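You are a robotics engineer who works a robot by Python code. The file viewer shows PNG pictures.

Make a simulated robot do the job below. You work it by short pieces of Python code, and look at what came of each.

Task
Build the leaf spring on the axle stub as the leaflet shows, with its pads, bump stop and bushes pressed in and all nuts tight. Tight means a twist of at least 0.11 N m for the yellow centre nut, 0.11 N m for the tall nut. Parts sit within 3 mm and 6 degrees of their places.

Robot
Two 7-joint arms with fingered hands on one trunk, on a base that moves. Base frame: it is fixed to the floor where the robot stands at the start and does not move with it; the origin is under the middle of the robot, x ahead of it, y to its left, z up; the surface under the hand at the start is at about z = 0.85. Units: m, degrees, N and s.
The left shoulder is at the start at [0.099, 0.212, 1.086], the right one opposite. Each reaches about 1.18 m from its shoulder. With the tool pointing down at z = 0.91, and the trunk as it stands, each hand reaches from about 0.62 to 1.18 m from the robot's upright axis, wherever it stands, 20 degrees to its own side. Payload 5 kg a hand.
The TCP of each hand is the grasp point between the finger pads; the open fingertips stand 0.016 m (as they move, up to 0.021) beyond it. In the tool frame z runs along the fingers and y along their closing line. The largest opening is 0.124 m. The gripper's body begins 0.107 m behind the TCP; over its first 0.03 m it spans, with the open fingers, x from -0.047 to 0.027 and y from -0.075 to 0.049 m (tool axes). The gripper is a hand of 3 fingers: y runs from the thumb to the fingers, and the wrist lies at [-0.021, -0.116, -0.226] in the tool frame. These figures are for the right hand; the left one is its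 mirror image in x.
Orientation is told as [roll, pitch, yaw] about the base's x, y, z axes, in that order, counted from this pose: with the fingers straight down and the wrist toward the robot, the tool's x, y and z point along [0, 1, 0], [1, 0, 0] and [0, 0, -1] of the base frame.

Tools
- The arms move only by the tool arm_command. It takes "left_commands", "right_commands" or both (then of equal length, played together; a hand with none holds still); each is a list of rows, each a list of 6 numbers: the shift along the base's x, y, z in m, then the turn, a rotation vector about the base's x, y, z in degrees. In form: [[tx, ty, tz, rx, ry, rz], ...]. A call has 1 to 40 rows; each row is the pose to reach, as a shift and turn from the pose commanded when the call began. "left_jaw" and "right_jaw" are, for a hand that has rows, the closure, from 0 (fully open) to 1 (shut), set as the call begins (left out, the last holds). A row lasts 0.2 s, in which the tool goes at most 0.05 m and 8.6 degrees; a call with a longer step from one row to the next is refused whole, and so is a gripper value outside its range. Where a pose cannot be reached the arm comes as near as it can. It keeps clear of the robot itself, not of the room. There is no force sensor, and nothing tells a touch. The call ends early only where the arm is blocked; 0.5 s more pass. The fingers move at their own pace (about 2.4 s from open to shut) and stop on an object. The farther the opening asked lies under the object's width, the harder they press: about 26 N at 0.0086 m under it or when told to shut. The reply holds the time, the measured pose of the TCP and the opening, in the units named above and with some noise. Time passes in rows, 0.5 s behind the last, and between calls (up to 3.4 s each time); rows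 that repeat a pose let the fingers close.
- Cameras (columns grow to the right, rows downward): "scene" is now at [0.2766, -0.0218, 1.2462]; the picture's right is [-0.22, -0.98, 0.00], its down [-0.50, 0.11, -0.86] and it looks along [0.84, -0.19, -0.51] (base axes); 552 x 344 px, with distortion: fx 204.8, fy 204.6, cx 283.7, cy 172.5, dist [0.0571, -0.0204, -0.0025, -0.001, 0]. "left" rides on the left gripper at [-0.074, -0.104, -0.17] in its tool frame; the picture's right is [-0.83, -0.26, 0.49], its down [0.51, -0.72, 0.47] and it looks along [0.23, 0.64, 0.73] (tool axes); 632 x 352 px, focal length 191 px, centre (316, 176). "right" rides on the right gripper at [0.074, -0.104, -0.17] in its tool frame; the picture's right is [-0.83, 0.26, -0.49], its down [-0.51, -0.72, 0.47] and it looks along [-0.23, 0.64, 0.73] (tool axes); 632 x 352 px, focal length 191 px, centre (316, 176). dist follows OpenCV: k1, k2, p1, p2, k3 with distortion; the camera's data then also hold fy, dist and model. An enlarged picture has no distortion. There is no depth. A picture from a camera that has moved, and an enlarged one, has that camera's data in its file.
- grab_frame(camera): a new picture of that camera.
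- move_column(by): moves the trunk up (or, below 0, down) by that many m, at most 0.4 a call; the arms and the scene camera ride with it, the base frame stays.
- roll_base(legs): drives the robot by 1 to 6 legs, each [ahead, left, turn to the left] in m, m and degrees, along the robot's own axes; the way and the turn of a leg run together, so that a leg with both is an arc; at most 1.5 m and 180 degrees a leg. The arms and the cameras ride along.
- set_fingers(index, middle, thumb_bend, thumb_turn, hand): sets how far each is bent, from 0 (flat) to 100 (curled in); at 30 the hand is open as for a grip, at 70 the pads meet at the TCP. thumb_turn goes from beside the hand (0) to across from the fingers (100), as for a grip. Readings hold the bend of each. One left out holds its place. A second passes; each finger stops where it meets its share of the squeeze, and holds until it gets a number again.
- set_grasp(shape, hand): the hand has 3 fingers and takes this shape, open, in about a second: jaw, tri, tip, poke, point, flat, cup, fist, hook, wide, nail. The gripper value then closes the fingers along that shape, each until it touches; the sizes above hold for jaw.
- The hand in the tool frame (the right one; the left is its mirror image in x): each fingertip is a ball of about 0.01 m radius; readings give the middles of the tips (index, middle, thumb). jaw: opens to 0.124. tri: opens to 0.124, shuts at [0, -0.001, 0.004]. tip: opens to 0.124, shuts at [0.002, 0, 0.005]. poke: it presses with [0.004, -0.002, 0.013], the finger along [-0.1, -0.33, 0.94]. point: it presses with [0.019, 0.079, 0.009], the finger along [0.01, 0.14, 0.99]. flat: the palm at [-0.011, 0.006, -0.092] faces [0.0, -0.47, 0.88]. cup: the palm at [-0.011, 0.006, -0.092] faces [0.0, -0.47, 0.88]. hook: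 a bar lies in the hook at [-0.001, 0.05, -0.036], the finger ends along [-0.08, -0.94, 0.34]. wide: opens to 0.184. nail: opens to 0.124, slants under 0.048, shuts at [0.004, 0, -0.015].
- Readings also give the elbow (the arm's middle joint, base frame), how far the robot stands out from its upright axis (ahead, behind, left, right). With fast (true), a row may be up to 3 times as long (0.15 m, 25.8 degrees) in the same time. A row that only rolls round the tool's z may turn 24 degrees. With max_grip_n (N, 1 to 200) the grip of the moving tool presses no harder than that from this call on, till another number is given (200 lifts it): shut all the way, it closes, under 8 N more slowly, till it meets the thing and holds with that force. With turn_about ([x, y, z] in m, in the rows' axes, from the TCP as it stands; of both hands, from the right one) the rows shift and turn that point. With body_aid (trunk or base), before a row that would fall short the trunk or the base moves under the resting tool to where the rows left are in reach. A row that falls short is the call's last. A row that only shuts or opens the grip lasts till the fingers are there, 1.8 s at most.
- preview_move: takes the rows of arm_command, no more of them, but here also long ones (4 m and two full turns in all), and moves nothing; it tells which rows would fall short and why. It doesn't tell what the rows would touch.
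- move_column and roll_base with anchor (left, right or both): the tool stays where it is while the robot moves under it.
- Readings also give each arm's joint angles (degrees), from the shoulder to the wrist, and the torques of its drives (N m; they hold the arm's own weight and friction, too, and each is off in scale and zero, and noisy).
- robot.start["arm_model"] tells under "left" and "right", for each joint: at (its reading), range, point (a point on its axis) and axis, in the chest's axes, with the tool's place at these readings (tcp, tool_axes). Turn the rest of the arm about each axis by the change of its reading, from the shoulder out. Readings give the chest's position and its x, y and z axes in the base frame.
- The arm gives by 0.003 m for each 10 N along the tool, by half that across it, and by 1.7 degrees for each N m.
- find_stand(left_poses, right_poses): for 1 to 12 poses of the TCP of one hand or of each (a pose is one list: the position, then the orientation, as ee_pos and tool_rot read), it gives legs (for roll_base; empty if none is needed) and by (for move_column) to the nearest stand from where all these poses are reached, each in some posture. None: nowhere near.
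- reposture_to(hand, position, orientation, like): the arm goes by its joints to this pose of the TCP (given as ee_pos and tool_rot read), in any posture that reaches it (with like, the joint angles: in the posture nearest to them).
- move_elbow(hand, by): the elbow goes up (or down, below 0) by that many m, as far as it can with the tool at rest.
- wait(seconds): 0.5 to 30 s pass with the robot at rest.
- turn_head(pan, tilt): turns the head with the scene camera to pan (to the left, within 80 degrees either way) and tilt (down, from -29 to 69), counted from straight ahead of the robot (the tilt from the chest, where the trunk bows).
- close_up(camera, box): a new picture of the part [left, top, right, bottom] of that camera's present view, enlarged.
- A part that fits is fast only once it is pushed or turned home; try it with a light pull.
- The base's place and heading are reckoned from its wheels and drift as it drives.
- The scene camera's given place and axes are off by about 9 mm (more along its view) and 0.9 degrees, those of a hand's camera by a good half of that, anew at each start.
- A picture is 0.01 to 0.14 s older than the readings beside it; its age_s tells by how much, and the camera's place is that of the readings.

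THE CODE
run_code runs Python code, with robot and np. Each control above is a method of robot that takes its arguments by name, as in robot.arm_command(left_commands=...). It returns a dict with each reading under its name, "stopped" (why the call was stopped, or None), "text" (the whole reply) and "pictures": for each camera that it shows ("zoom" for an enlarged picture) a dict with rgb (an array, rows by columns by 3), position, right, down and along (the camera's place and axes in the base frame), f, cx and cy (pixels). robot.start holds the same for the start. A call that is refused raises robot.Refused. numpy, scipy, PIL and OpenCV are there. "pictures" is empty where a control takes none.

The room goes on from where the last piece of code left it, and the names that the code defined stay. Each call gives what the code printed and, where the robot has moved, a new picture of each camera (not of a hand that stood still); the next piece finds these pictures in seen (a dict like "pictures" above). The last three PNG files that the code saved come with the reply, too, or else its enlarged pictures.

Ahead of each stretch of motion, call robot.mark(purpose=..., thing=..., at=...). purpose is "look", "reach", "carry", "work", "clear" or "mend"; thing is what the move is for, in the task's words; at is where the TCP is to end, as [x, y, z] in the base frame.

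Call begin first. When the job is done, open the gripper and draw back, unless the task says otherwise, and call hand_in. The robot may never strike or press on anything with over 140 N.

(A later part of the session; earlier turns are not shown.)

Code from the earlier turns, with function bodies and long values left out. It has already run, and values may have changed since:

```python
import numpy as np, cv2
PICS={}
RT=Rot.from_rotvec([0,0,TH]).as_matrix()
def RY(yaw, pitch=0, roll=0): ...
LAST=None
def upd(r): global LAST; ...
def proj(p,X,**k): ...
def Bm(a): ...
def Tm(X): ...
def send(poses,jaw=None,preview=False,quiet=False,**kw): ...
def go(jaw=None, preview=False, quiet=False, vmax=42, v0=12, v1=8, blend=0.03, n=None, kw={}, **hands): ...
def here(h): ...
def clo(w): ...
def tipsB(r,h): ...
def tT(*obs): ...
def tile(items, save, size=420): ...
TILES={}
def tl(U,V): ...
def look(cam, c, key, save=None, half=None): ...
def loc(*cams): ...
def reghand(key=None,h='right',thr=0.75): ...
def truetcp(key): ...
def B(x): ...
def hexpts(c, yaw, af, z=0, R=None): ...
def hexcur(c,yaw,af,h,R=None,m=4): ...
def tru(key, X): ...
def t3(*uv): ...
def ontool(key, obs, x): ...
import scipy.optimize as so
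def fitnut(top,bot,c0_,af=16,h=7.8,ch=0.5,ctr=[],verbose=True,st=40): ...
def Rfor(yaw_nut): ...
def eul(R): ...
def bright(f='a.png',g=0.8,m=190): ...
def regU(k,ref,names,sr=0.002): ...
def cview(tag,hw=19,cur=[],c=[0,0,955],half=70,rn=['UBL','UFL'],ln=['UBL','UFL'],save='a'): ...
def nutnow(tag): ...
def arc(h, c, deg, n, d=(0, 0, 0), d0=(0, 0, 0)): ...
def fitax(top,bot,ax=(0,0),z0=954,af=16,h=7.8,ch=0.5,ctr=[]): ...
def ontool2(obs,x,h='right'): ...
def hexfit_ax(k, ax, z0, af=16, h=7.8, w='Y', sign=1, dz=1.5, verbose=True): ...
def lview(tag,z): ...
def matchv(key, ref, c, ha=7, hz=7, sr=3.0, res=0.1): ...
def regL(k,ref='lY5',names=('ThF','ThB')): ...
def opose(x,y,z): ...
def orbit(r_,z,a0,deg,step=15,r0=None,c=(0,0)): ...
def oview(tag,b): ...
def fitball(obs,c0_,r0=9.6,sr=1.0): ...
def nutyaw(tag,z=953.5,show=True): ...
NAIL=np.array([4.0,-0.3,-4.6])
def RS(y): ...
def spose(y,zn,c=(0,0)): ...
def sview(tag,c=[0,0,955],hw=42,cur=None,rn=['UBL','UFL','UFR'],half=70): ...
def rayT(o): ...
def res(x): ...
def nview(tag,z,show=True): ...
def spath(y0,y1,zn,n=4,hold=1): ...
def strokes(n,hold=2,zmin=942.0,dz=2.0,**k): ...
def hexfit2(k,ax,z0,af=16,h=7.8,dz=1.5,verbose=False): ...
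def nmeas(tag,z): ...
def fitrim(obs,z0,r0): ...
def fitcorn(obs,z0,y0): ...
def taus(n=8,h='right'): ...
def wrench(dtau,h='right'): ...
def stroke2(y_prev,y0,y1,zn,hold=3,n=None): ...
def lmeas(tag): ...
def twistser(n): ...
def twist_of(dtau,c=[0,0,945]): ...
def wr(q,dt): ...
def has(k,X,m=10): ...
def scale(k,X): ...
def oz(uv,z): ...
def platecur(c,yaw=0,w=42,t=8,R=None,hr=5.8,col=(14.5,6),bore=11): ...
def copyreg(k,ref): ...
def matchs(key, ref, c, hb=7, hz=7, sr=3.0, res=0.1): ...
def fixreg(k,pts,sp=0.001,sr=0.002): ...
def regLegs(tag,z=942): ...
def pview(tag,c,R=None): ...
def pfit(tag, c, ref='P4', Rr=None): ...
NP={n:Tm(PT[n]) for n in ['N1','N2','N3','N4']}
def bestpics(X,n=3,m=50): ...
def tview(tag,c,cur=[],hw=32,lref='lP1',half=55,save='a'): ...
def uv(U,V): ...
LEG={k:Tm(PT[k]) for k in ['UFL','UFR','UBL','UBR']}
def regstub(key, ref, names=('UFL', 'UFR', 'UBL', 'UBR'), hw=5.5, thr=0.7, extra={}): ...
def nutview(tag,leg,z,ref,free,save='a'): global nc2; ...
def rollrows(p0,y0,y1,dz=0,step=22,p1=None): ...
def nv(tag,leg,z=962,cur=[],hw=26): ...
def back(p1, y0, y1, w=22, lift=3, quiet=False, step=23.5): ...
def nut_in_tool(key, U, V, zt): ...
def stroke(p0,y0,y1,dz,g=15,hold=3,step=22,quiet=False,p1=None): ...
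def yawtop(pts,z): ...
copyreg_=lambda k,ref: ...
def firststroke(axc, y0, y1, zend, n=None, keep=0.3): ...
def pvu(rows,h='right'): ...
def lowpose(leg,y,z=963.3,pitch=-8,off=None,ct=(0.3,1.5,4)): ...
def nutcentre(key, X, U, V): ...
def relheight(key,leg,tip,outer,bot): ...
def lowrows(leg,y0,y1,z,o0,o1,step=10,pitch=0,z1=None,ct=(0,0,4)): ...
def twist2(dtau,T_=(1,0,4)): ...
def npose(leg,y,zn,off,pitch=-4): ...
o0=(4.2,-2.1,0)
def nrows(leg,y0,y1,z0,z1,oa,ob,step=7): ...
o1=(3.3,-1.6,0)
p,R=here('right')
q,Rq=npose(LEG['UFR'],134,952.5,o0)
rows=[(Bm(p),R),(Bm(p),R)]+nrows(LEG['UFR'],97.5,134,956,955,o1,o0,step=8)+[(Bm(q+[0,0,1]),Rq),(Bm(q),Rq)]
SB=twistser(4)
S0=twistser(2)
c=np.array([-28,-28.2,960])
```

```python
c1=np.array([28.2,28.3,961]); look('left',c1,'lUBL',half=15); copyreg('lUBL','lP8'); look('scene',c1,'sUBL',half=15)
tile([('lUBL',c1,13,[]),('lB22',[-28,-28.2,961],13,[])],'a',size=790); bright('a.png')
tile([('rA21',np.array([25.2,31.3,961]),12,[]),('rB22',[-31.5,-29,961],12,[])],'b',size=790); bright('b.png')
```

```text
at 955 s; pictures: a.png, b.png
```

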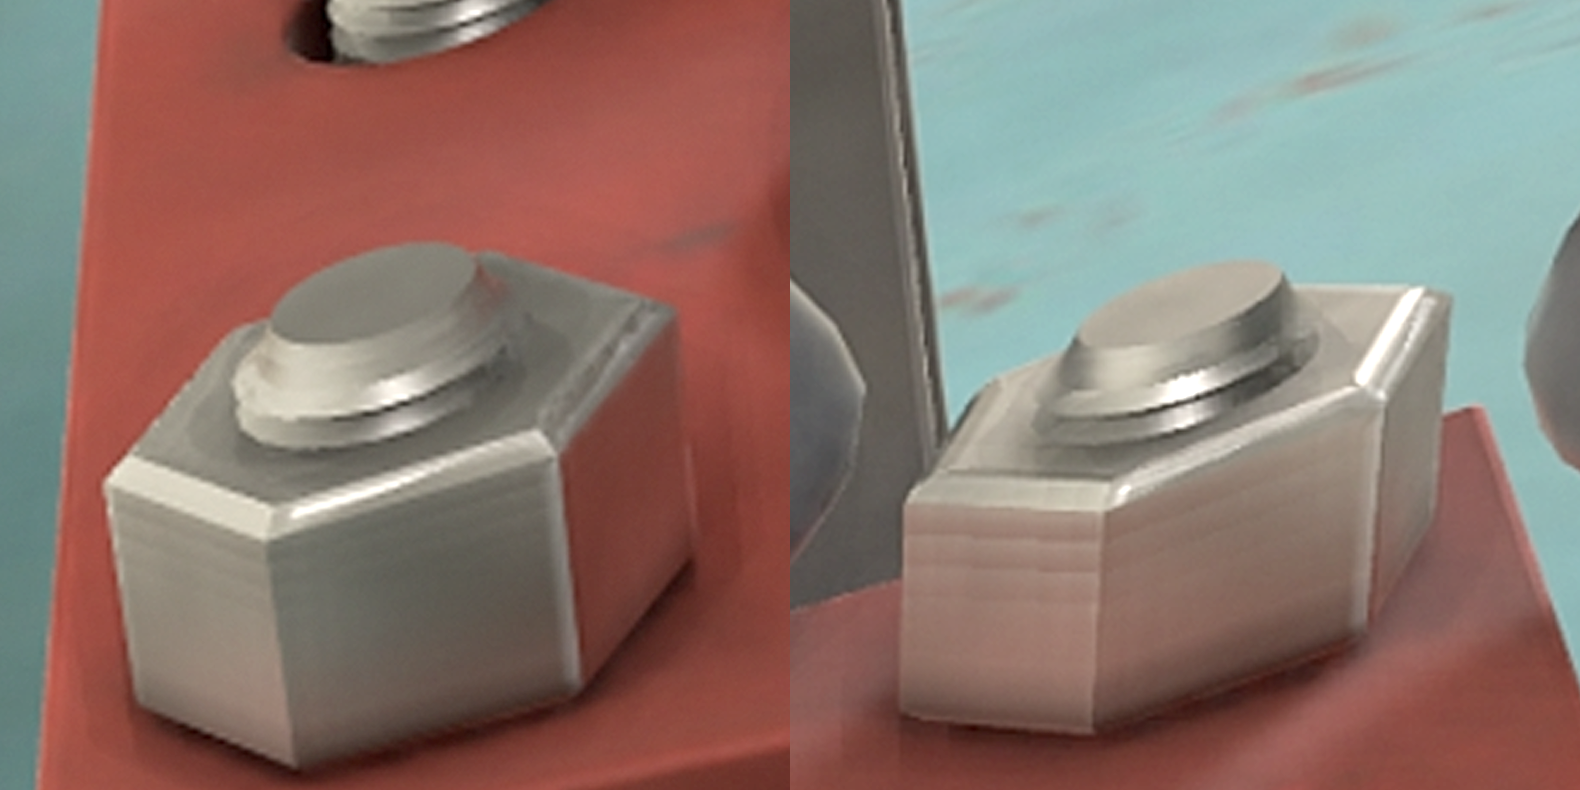

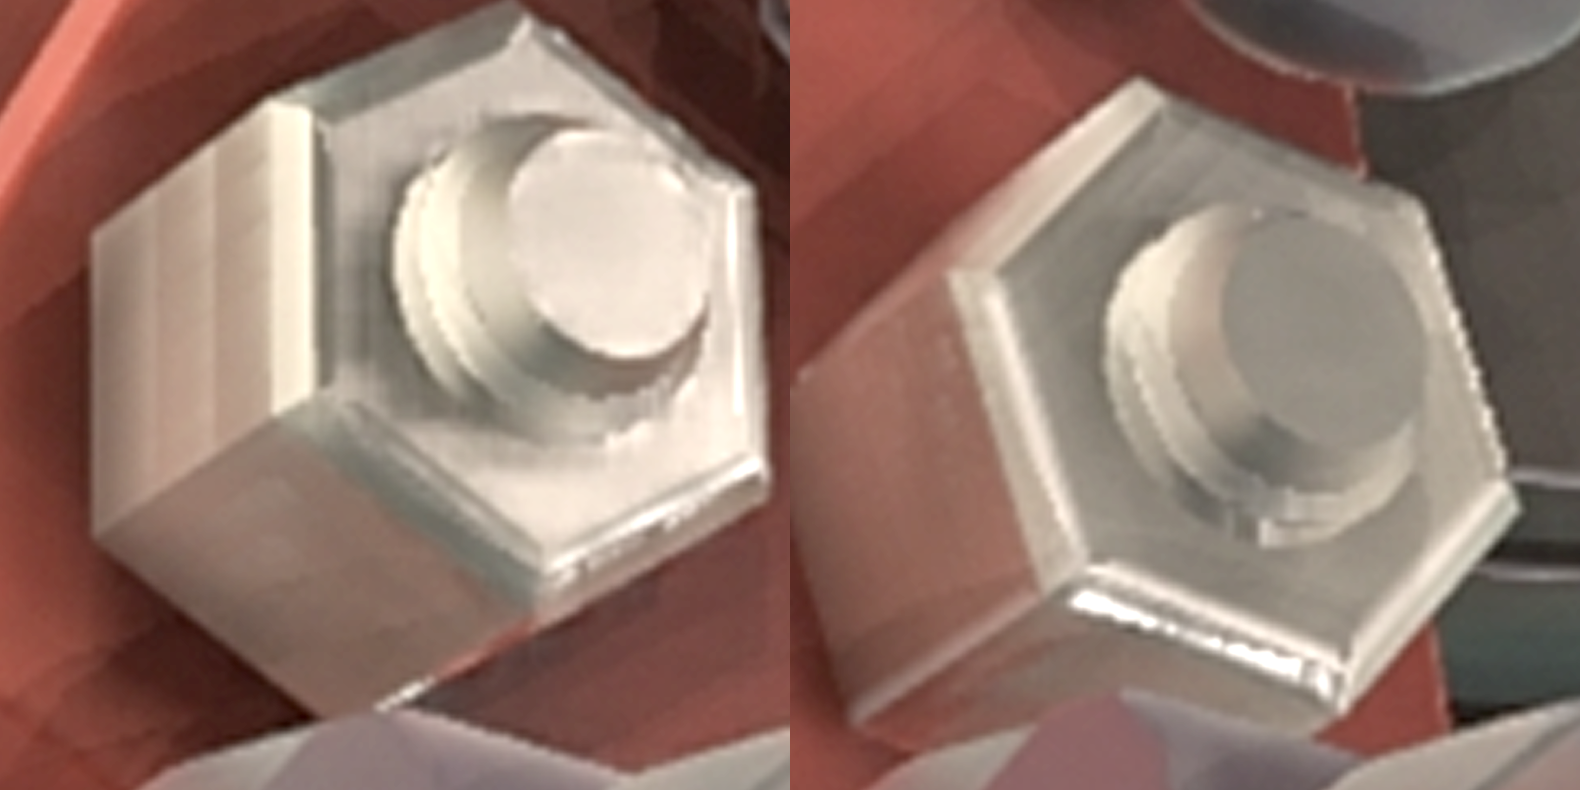

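```python
def relh2(key,leg,rim,outer,bot):
    P_=PICS[key]; R_=[np.array(tl(*u)[1:]) for u in rim]; O_=[np.array(tl(*u)[1:]) for u in outer]; B_=[np.array(tl(*u)[1:]) for u in bot]
    sc=TILES[int(rim[0][0]//TILES[0][3])][2]
    x0=so.least_squares(lambda x:proj(key,Bm(leg),pn=np.r_[x/1000,0,0,0,0])-np.mean(R_,0),[0.,0.]).x
    an=np.linspace(0,6.2832,720)
    def res(x):
        pn=np.r_[x[:2]/1000,0,0,0,0]; C=proj(key,np.array([Bm(leg+x[6]*np.array([np.cos(a),np.sin(a),0])) for a in an[::4]]),pn=pn); o=[]
        for u in R_:
            d=np.linalg.norm(C-u,axis=1); i=np.argmin(d); t=C[(i+1)%len(C)]-C[i-1]; t/=np.linalg.norm(t); o.append([(u-C[i])@[t[1],-t[0]]])
        for L_,dz in ((O_,0),(B_,-x[5])):
            H_=np.array([proj(key,Bm(h),pn=pn) for h in hexpts([leg[0],leg[1],x[2]],x[3],x[4],dz)])
            for u in L_: d=H_-u; o.append(d[np.argmin((d**2).sum(1))])
        return np.r_[np.concatenate(o)*sc,(x[4]-17)*30,(x[5]-12.1)*5,(x[6]-3.5)*10]
    s=min([so.least_squares(res,[x0[0],x0[1],960.7,y,17,12.1,3.5],diff_step=1e-6) for y in (30,43)],key=lambda s:s.cost)
    print(key,'shoulder below tip %.2f yaw %.1f af %.2f h %.2f r %.2f'%(leg[2]-s.x[2],s.x[3]%60,s.x[4],s.x[5],s.x[6]),'rms px',np.sqrt(np.mean(s.fun**2)).round(1))
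relh2('rA21',LEG['UBL'],[(509,225),(530,160),(590,130),(706,290),(680,340),(630,358),(570,342),(525,295)],[(272,98),(272,418),(528,622),(770,492),(756,185),(513,2)],[(92,235),(94,538)])
relh2('rB22',LEG['UFR'],[(1222,300),(1245,240),(1300,218),(1380,250),(1425,330),(1418,400),(1350,448),(1280,425),(1235,365)],[(945,270),(1043,592),(1345,712),(1522,513),(1422,200),(1138,76)],[(850,720)])
tile([('lUBL',c1,13,[]),('lB22',[-28,-28.2,961],13,[])],'c',size=790)
relh2('lUBL',LEG['UBL'],[(270,325),(290,295),(350,258),(430,241),(475,258),(465,290),(400,328),(320,346)],[(105,487),(268,541),(558,455),(680,312)],[(137,706),(297,770),(582,692),(694,555)])
relh2('lB22',LEG['UFR'],[(1078,335),(1100,308),(1170,275),(1245,260),(1284,274),(1268,298),(1200,330),(1120,347)],[(905,503),(1103,511),(1385,400),(1452,295)],[(900,714),(1094,733),(1366,636),(1436,513)])
```

```text
rA21 shoulder below tip 5.24 yaw 29.8 af 17.08 h 12.12 r 3.50 rms px 2.5
rB22 shoulder below tip 5.03 yaw 41.7 af 17.10 h 12.04 r 3.48 rms px 2.5
lUBL shoulder below tip 5.38 yaw 37.5 af 16.99 h 12.18 r 3.50 rms px 1.9
lB22 shoulder below tip 5.05 yaw 42.2 af 17.07 h 12.18 r 3.50 rms px 2.5
at 955 s; pictures: c.png
```

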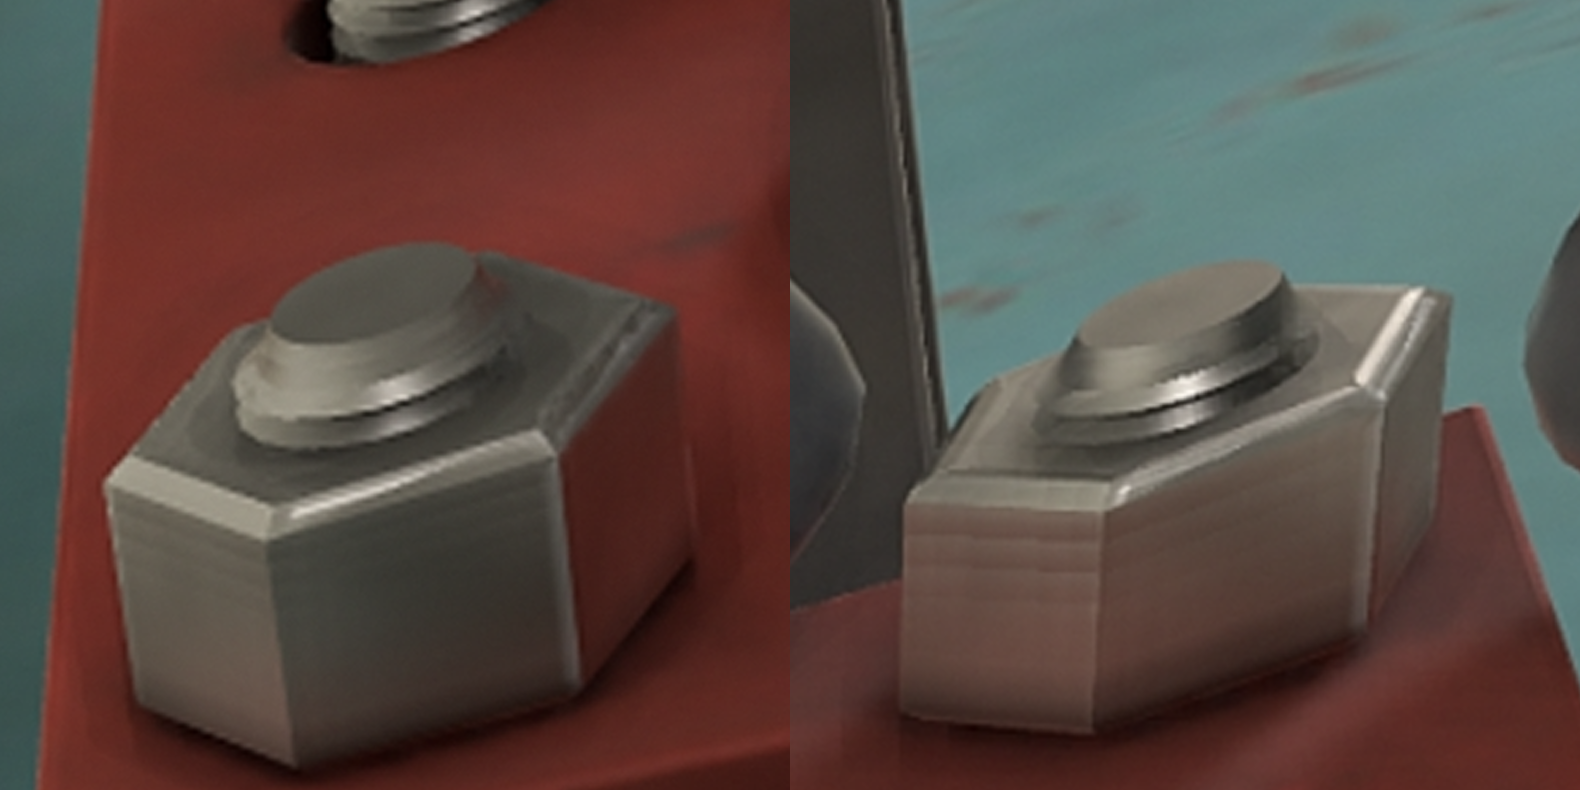

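```python
c1=np.array([28.2,28.3,958])
ks=['rB1w','rB4w','rB12w','rB17w','rB20w','sUBL']
for j in (0,1):
    tile([(k,c1,15,hexcur([28.2,28.4,960.7],29.8,17,12.1)) for k in ks[3*j:3*j+3]],'ab'[j],size=530); bright('ab'[j]+'.png')
```

```text
at 955 s; pictures: a.png, b.png
```

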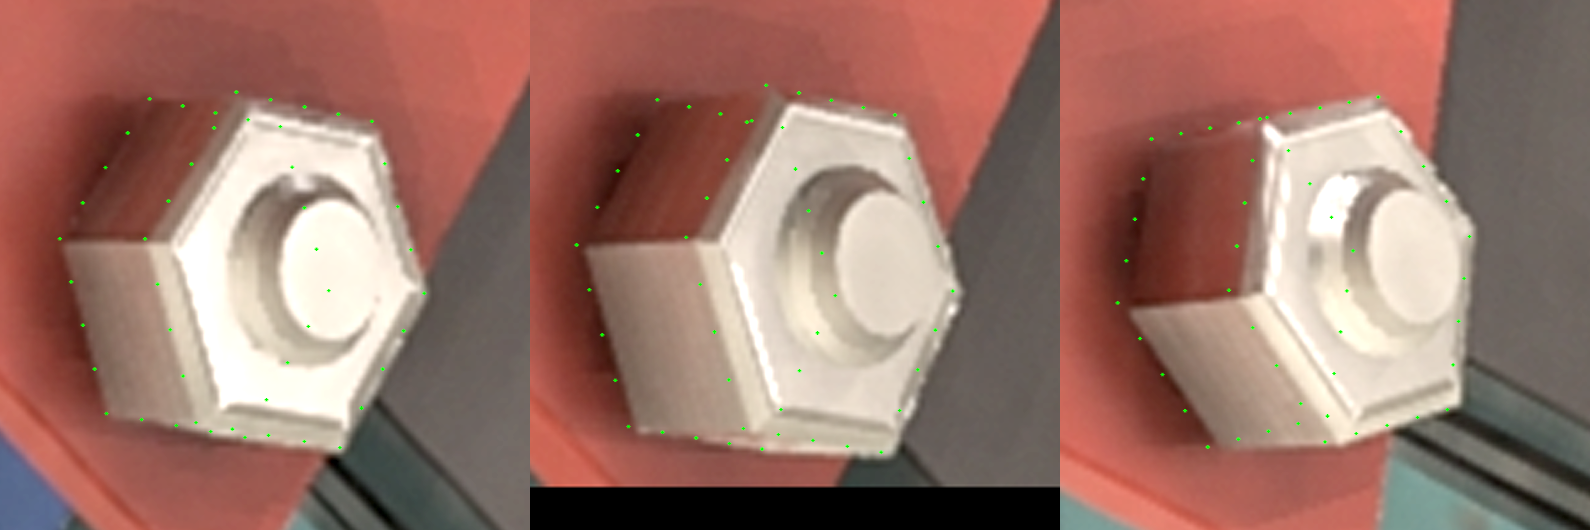

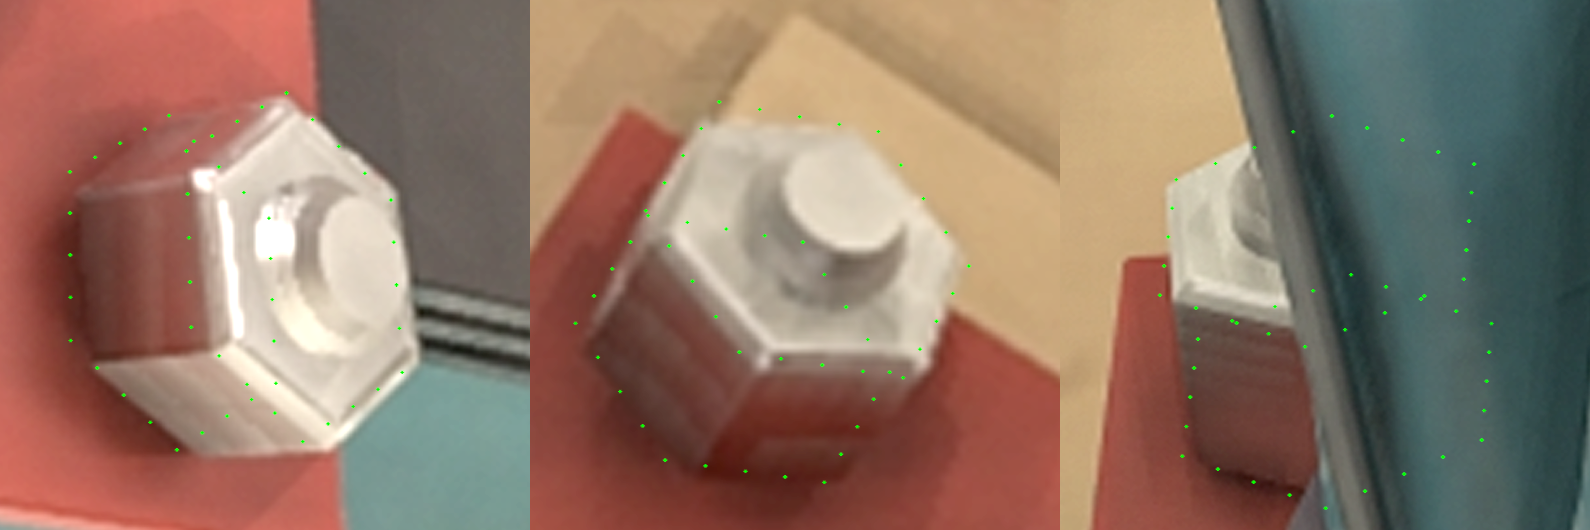

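```python
c0=np.array([0,0,948.])
ks=['rU1','rA1w','rA13w','rB1w','rB4w','rB20w']
for j in (0,1):
    tile([(k,c0,15,hexcur([0,0,947.5],0,17,0.01)) for k in ks[3*j:3*j+3]],'ab'[j],size=530); bright('ab'[j]+'.png')
```

```text
at 955 s; pictures: a.png, b.png
```

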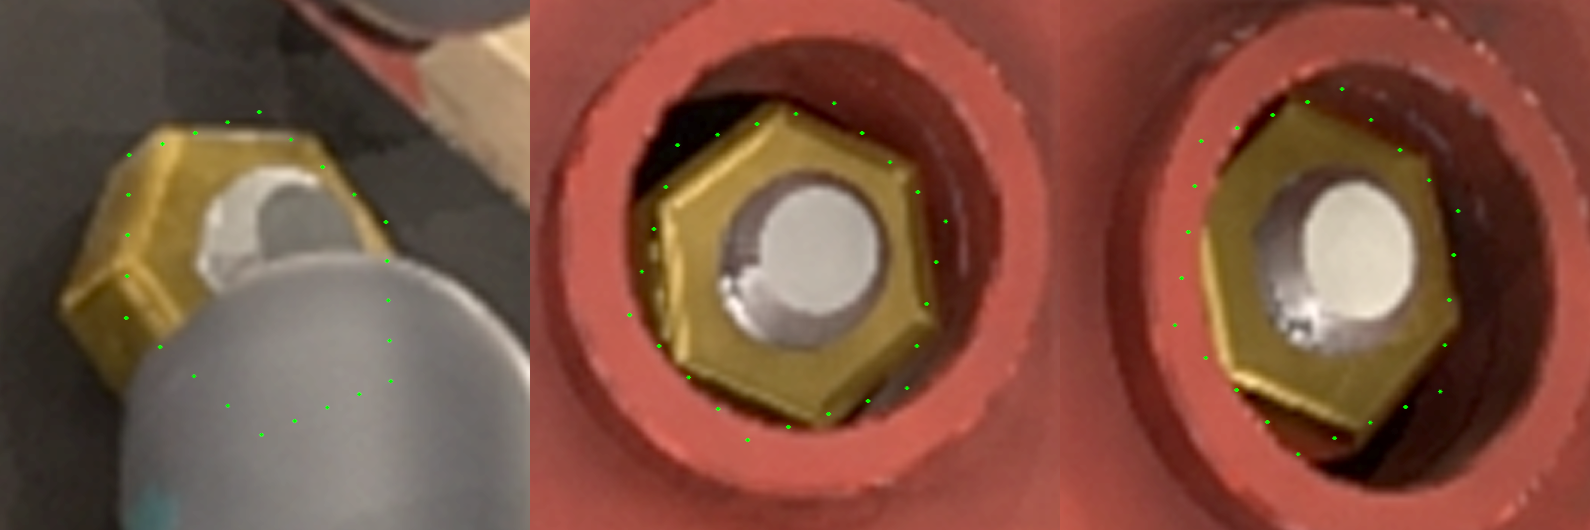

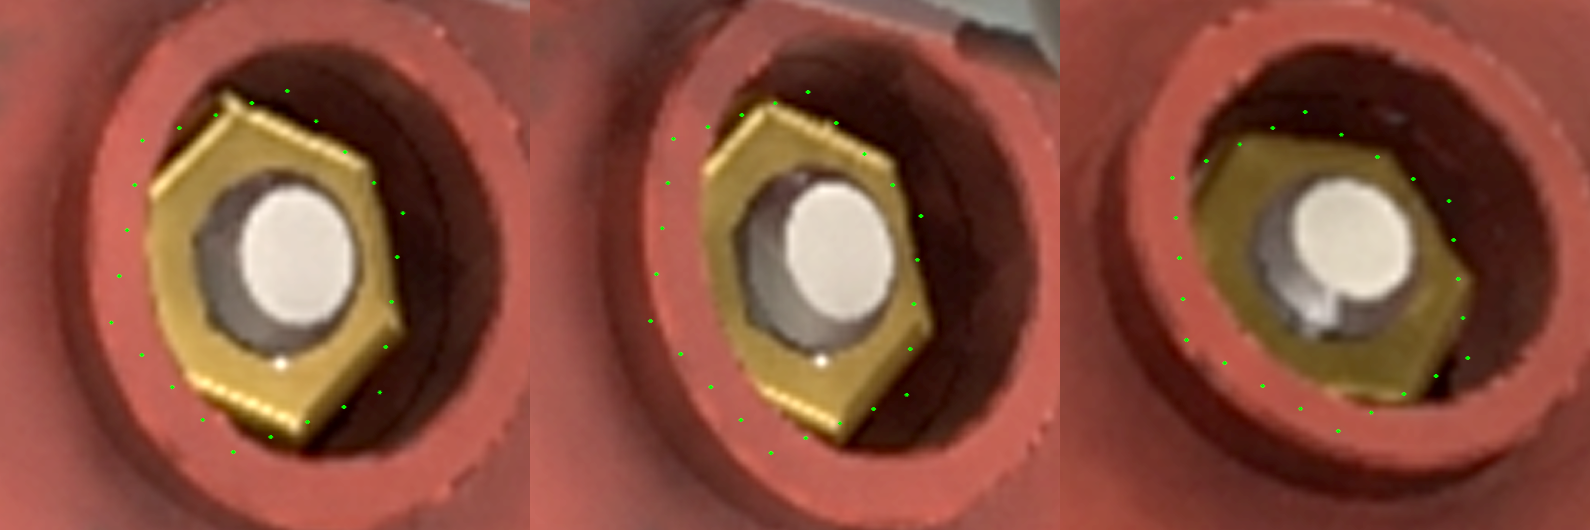

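```python
robot.mark(purpose='mend',thing='tall nut',at=list(Bm([-28,-28.2,964])))
p,R=here('right')
rows=[(Bm(p),R),(Bm(p+[0,0,2]),R),(Bm(p+[0,0,12]),R),(Bm(p+[0,0,27]),RY(130,-2)),(Bm([-32,-27,990]),RY(122))]
r=send({'right':rows},{'right':clo(24)},quiet=True)
r=upd(robot.set_grasp(shape='tri',hand='right'))
p,R=here('right'); q=np.array([-32.6,-28.0,978])
rows=[(Bm(p+(q-p)*i/11),RY(122-(122+46)*i/11)) for i in range(1,12)]
if pvu(rows+rollrows(q,-46,-84,step=8)): r=send({'right':rows},{'right':clo(22)},fast=True)
look('right',[0,0,955],'rB34w',half=60); regstub('rB34w','rB20w',('UBL','UFL','UFR'),thr=0.55)
nv('B34',LEG['UFR'],z=964,cur=hexcur([-28,-28.2,961.1],42.5,16.6,13),hw=36)
```

```text
16 every row is in reach
clock 960.9 stopped None
right T [-32.7 -28.9 978.8] rpy [  0.1   0.2 -46.1] w 0.0215 tri bend [63.0, 63.0, 63.0, 100.0] 
   tips [[0.011, 0.0212, 0.0056], [-0.0112, 0.0196, 0.0049], [-0.0009, -0.0224, 0.0035]] 
   q [157.5, 23.2, -99.2, 129.3, 94.1, -106.3, 145.8] tau [30.33, -0.24, 11.69, -7.32, -0.7, -1.21, 0.03] elbow [-0.083 -0.392  1.302]
regstub 3 res [0.2, 1.3, 4.9] true TCP [-28.9 -26.9 979.9] cmd [-32.6 -28.  978. ]
autoreg [('scene', 16)]
at 961 s; pictures: scene, right, a.png
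```

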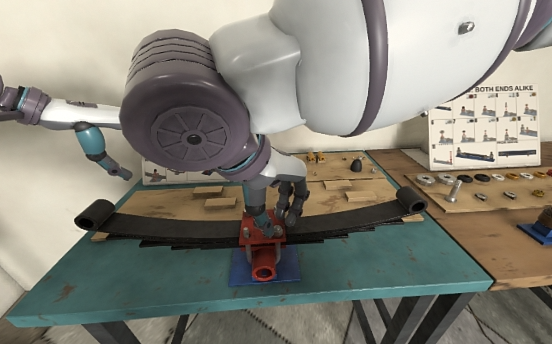

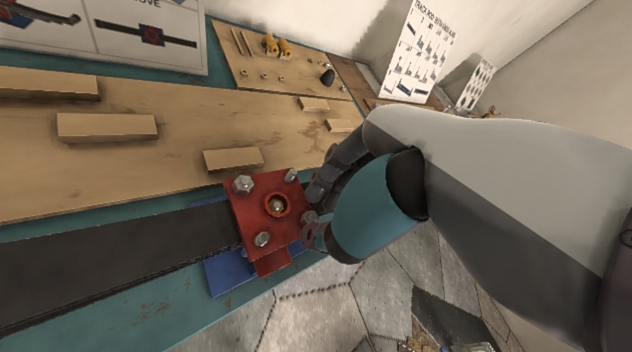

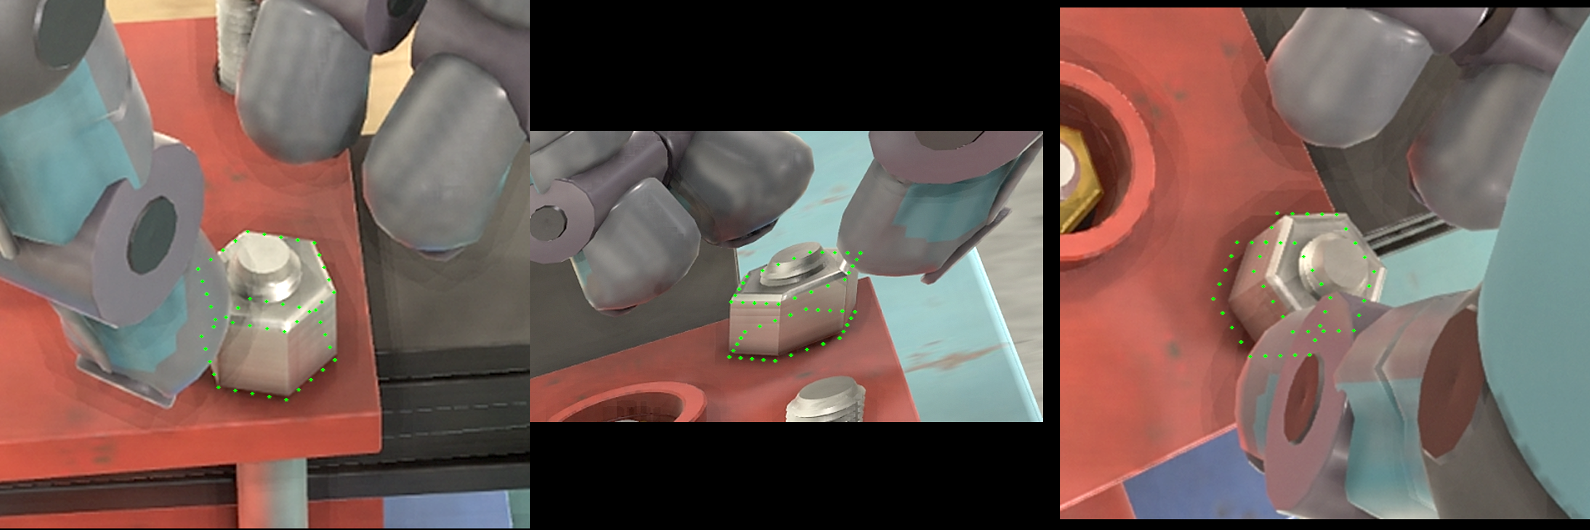

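```python
c=np.array([-28,-28.2,966]); look('scene',c,'sB34z',half=22); look('left',c,'lB34z',half=24); loc('scene'); copyreg('lB34z','lP8')
tile([('sB34z',c,38,[]),('lB34z',c,38,[])],'a',size=790); bright('a.png')
```

```text
autoreg [('scene', 16)]
at 961 s; pictures: a.png
```

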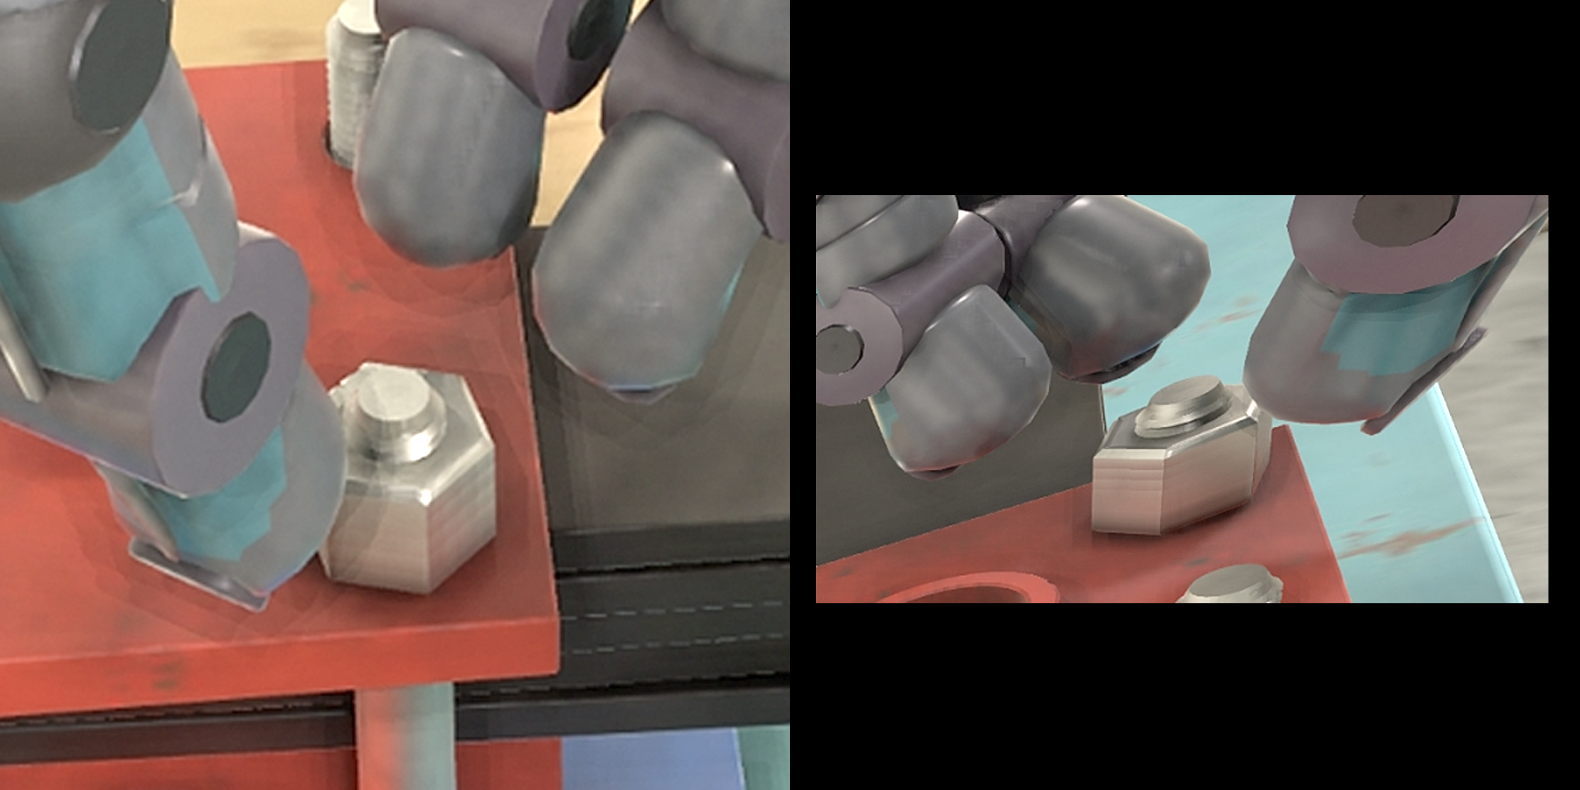

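```python
fixreg('sB34z',[(LEG['UFR'],uv(392,387))]); fixreg('lB34z',[(LEG['UFR'],uv(1187,390))])
ix=fitball([tl(355,170),tl(363,215),tl(400,255),tl(450,268),tl(500,253),tl(532,210),tl(1050,360),tl(1045,395),tl(1010,440),tl(960,463),tl(910,470)],[-5,-34,974],r0=9.6,sr=0.5)
md=fitball([tl(533,285),tl(545,335),tl(580,372),tl(630,389),tl(690,378),tl(1208,255),tl(1207,285),tl(1170,335),tl(1110,370)],[-22,-50,974],r0=9.6,sr=0.5)
th=fitball([tl(335,410),tl(346,470),tl(335,525),tl(305,570),tl(1250,345),tl(1247,385),tl(1270,412),tl(1320,423)],[-44,-12,975],r0=11,sr=0.5)
pred=Tm(tipsB(LAST,'right')); print((np.array([ix,md,th])-pred).round(1), Tm(np.array(LAST['right_ee_pos'])),here('right')[0])
Rt=RT.T@here('right')[1]
print('balls about the leg, tool axes',((np.array([ix,md,th])-LEG['UFR'])@Rt).round(1))
```

```text
ball [ -4.4 -35.2 972.3   9.6] res 0.66
ball [-21.8 -52.4 972.   10. ] res 0.51
ball [-44.  -12.2 974.2  11.5] res 0.62
[[ 5.7  1.4 -0.9]
 [ 5.4 -1.7 -1.8]
 [ 5.   1.1 -1.2]] [-32.7393 -28.9048 978.8   ] [-32.6 -28.  978. ]
balls about the leg, tool axes [[ 12.1  21.4  -6.2]
 [-12.5  21.7  -6. ]
 [ -0.5 -22.6  -8.1]]
at 961 s; pictures: none, as the robot has not moved
```

```python
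p,R=here('right'); q=np.array([p[0]+0.2,p[1]-0.2,965.2])
r=send({'right':[(Bm([q[0],q[1],z]),R) for z in (973,968,965.7,965.2)]},{'right':clo(19)})
robot.mark(purpose='work',thing='tall nut',at=list(Bm([-28,-28.2,964])))
rows=[(Bm(q),R),(Bm(q),R),(Bm(q-[0,0,0.8]),R)]+rollrows(q-[0,0,1.2],-46,-76,step=10,dz=-0.3)
r=send({'right':rows},{'right':1.0},max_grip_n=200)
SA=np.array([r['right_joint torques']])
nv('B35',LEG['UFR'],z=958,cur=hexcur([-28,-28.2,961.1],42.5,16.6,13),hw=28)
```

```text
clock 961.7 stopped None
right T [-33.9 -28.6 966.7] rpy [ -0.1   0.  -46. ] w 0.0194 tri bend [64.0, 64.0, 64.0, 100.0] 
   tips [[0.0116, 0.0191, 0.0052], [-0.0112, 0.0196, 0.0049], [0.0002, -0.0202, 0.003]] 
   q [157.3, 22.7, -100.5, 130.0, 93.3, -105.4, 146.7] tau [30.14, -0.46, 12.51, -7.66, -0.8, -1.34, 0.1] elbow [-0.081 -0.388  1.297]
clock 963.8 stopped None
right T [-33.7 -26.8 964.9] rpy [  0.1   0.3 -75.8] w 0.0066 tri bend [70.0, 73.0, 67.0, 100.0] 
   tips [[0.0112, 0.0111, 0.0029], [-0.0123, -0.0011, -0.0005], [-0.0044, -0.01, 0.0011]] 
   q [159.5, 17.3, -105.7, 121.6, 109.5, -106.8, 170.8] tau [32.27, 5.17, 10.01, -9.07, -1.82, -3.47, 0.46] elbow [-0.081 -0.343  1.322]
autoreg [('scene', 21)]
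at 964 s; pictures: scene, right, a.png
```

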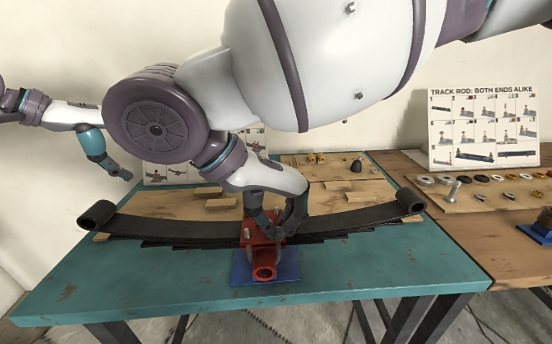

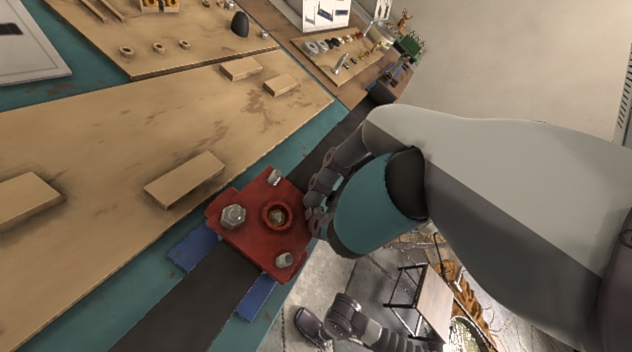

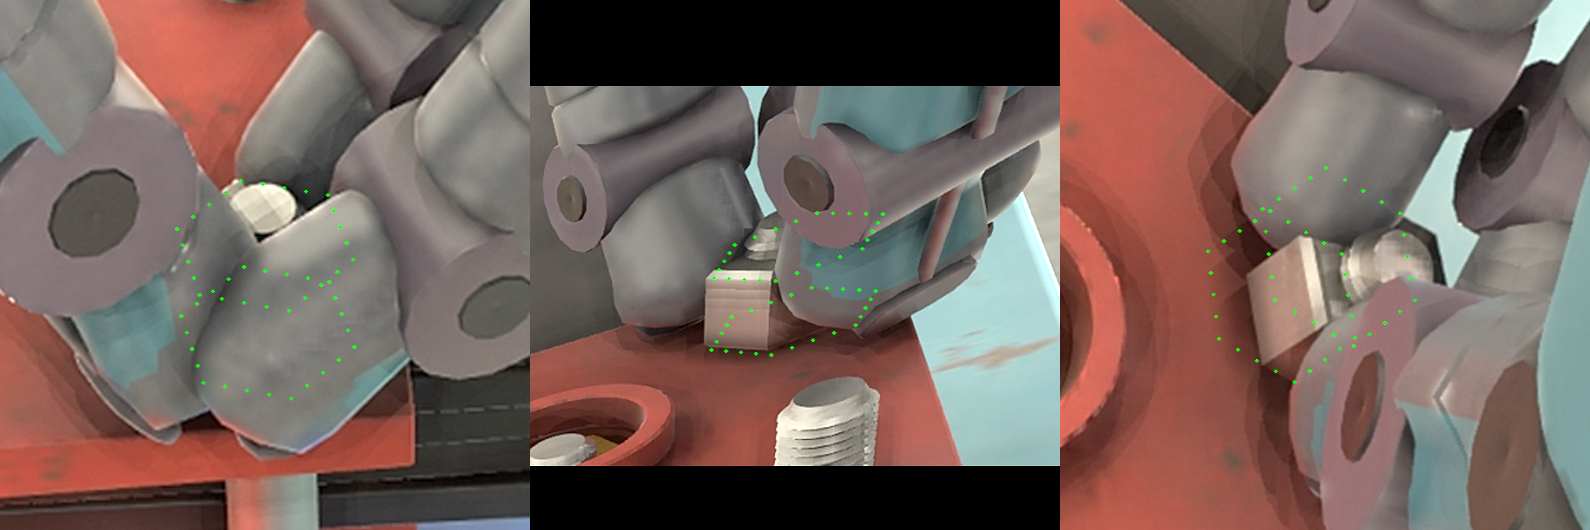

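```python
SA=np.vstack([SA,twistser(2)])
p,R=here('right')
robot.mark(purpose='clear',thing='tall nut',at=list(Bm(p+[0,0,6])))
r=send({'right':[(Bm(p),R),(Bm(p+[0,0,1]),R),(Bm(p+[0,0,3]),R),(Bm(p+[0,0,6]),R)]},{'right':clo(29)})
SB=twistser(3); print(SA.round(2)); print(SB.round(2)); print(twist2(SA-SB.mean(0)))
look('right',[0,0,955],'rB36w',half=60)
nv('B36',LEG['UFR'],z=958,cur=hexcur([-28,-28.2,961.1],42.5,16.6,13),hw=28)
```

```text
clock 967.0 stopped None
right T [-33.1 -28.8 972. ] rpy [  0.2   0.2 -75.9] w 0.0293 tri bend [60.0, 60.0, 60.0, 100.0] 
   tips [[0.012, 0.0234, 0.0053], [-0.0132, 0.0255, 0.0049], [0.0004, -0.0255, 0.003]] 
   q [160.0, 17.6, -105.4, 121.2, 109.9, -107.4, 170.3] tau [30.63, 2.15, 11.75, -7.12, -0.37, -1.57, 0.09] elbow [-0.083 -0.347  1.325]
[[32.27  5.17 10.01 -9.07 -1.82 -3.47  0.46]
 [31.6   5.51 10.46 -8.25 -1.43 -2.9   0.32]
 [31.51  5.02  9.45 -7.6  -1.21 -3.02  0.32]]
[[31.    1.23 12.4  -7.38 -0.42 -1.48  0.09]
 [30.55  1.85 12.62 -7.44 -0.26 -1.42  0.02]
 [30.57  2.02 13.   -7.22 -0.29 -1.53  0.2 ]]
(array([0.04, 0.08, 0.04]), array([[ 6.1, -6.2,  4.2],
       [ 4.5, -4.4,  3. ],
       [ 3.7, -4.9,  3.1]]))
autoreg [('scene', 22)]
at 969 s; pictures: scene, right, a.png
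```

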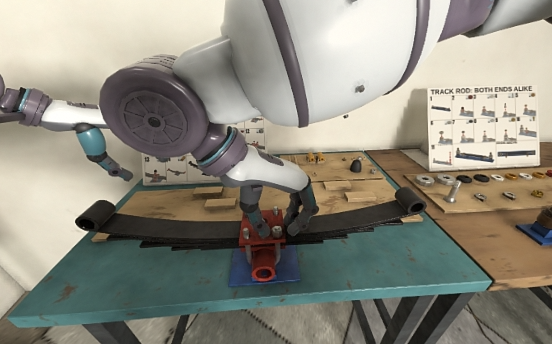

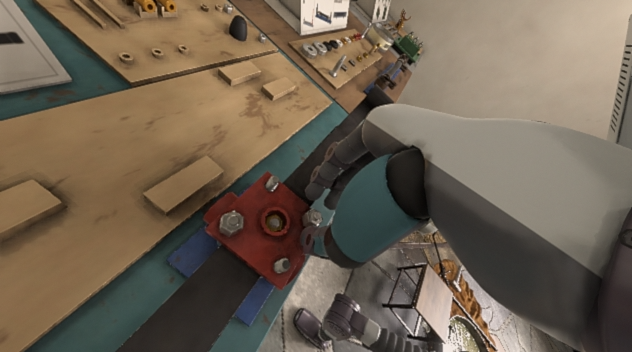

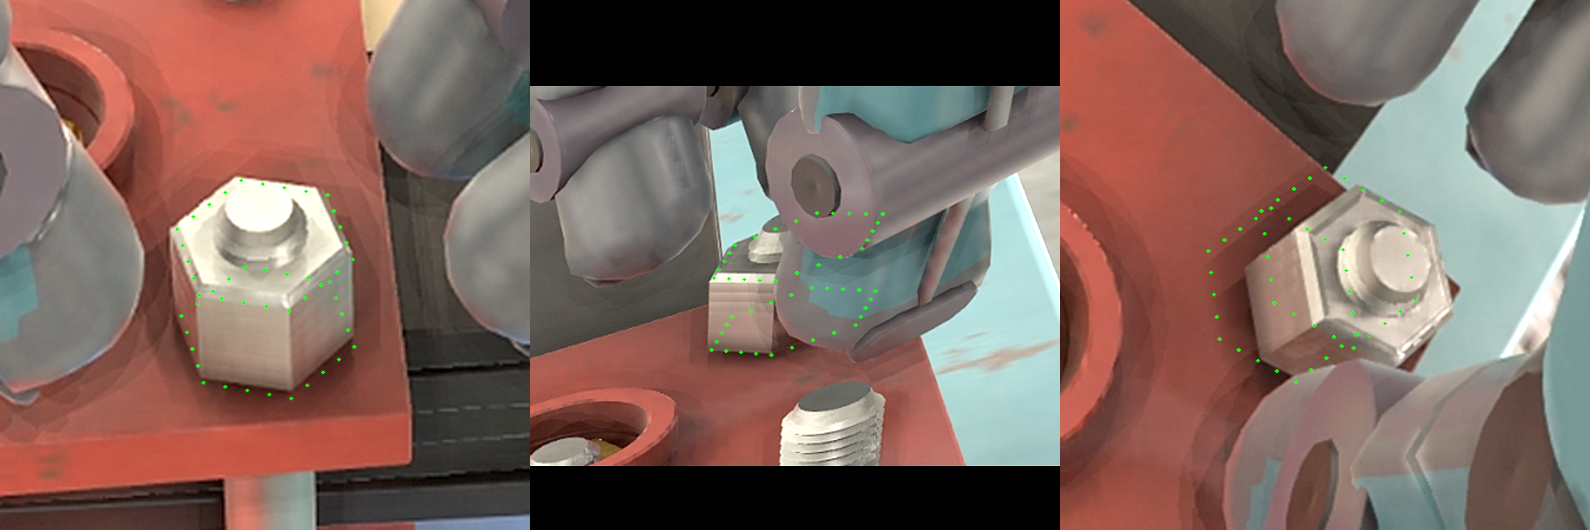

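```python
N4=np.array([317.5,-389.3,870.3])
robot.mark(purpose='reach',thing='tall nut',at=list(Bm([316.5,-389.3,873])))
p,R=here('right')
wps=[(p+[0,0,22],RY(-73)),(np.array([40,-90,1012]),RY(-58)),(np.array([285,-360,945]),RY(-10)),(np.array([315.2,-389.3,908]),RY(-4)),(np.array([315.2,-389.3,890]),RY(-4))]
r=go(right=wps,preview=True)
if 'every row' in r['text']:
    r=go(right=wps,vmax=44,v0=10,v1=7)
    reghand()
    tview('N4a',N4,hexcur(N4,29.1,17,13),hw=42)
```

```text
17 rows: every row is in reach
right fingertips at the last pose, as now bent (base frame): [[0.83, -0.478, 0.886], [0.819, -0.501, 0.886], [0.781, -0.467, 0.888]]
clock 972.4 stopped None
right T [ 313.2 -388.1  891.2] rpy [ 0.   0.2 -4.1] w 0.0293 tri bend [60.0, 60.0, 60.0, 100.0] 
   tips [[0.012, 0.0234, 0.0053], [-0.0132, 0.0255, 0.0049], [0.0004, -0.0255, 0.003]] 
   q [141.4, 56.2, -105.5, 91.3, 72.8, -58.3, 45.1] tau [36.16, -6.29, 17.52, -3.49, -0.71, 0.98, 0.13] elbow [-0.194 -0.615  1.137]
hand reg 4 pts, res 0.5 true TCP [ 314.5 -387.6  889.3] read [ 312.6 -388.4  890.3] cmd [ 315.2 -389.3  890. ]
at 972 s; pictures: scene, right, a.png
```

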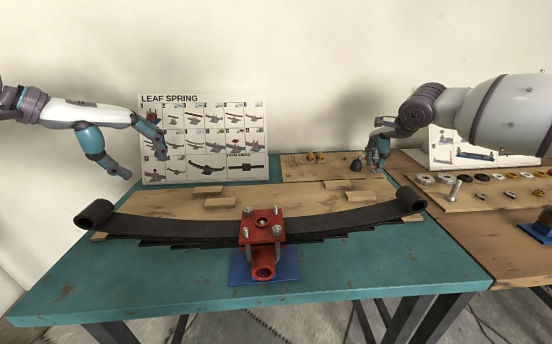

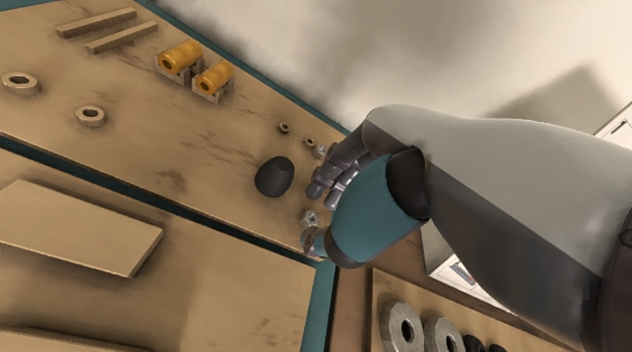

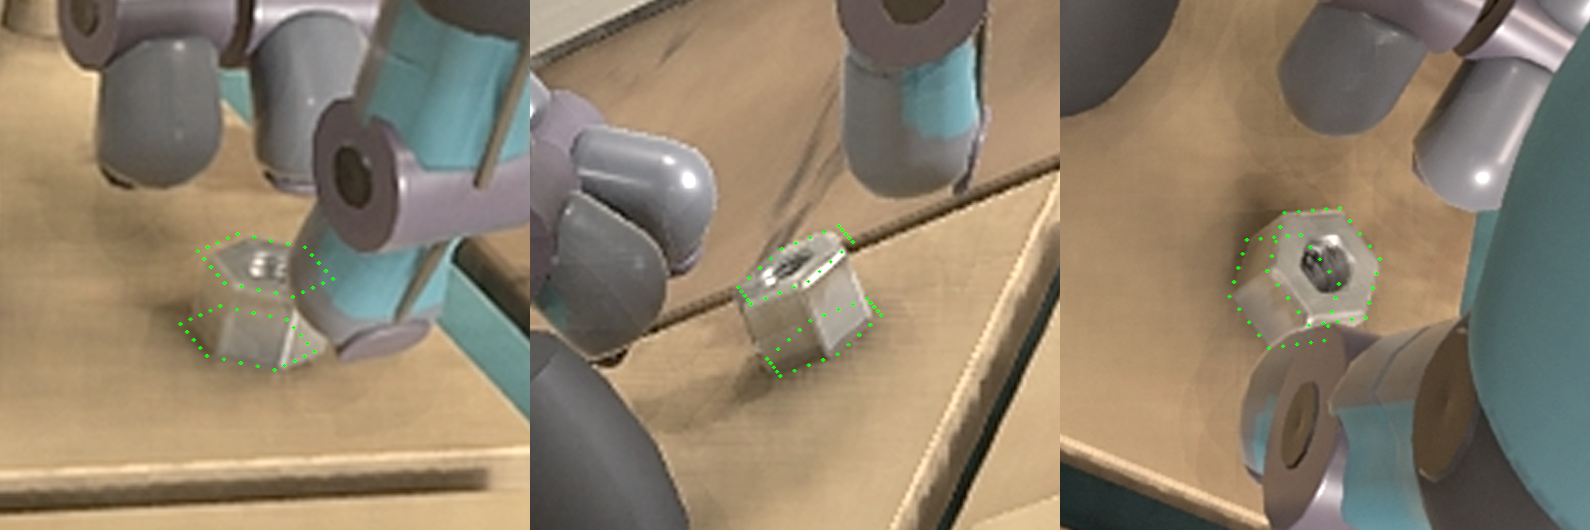

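```python
look('right',[355,-327,880],'rBS1',half=34); look('right',[430,-200,880],'rBU1',half=45); look('right',NP['N3'],'rN3v',half=30)
look('scene',[355,-327,880],'sBS1',half=18); look('left',[355,-327,880],'lBS1',half=22); copyreg('lBS1','lP1'); look('scene',[430,-200,880],'sBU1',half=18); look('left',[430,-200,880],'lBU1',half=22); loc('scene')
p,R=here('right'); q=p+[2.0,-1.4,0]
r=send({'right':[(Bm([q[0],q[1],z]),R) for z in (885,879,875.5,873.8)]},{'right':clo(26)})
reghand()
tview('N4b',N4,hexcur(N4,29.1,17,13),hw=36)
```

```text
autoreg [('scene', 44)]
clock 973.6 stopped None
right T [ 315.2 -389.7  875.5] rpy [ 0.   0.2 -4.1] w 0.0252 tri bend [62.0, 61.0, 62.0, 100.0] 
   tips [[0.0122, 0.0217, 0.0052], [-0.0119, 0.0235, 0.005], [-0.0003, -0.0238, 0.0036]] 
   q [140.0, 56.0, -105.5, 90.7, 72.0, -57.3, 45.3] tau [35.23, -6.98, 16.32, -3.24, -0.42, 0.69, 0.07] elbow [-0.187 -0.611  1.13 ]
hand reg 4 pts, res 0.6 true TCP [ 317.8 -389.7  874.5] read [ 315.6 -388.7  875.7] cmd [ 317.2 -390.7  873.8]
at 974 s; pictures: scene, right, a.png
```

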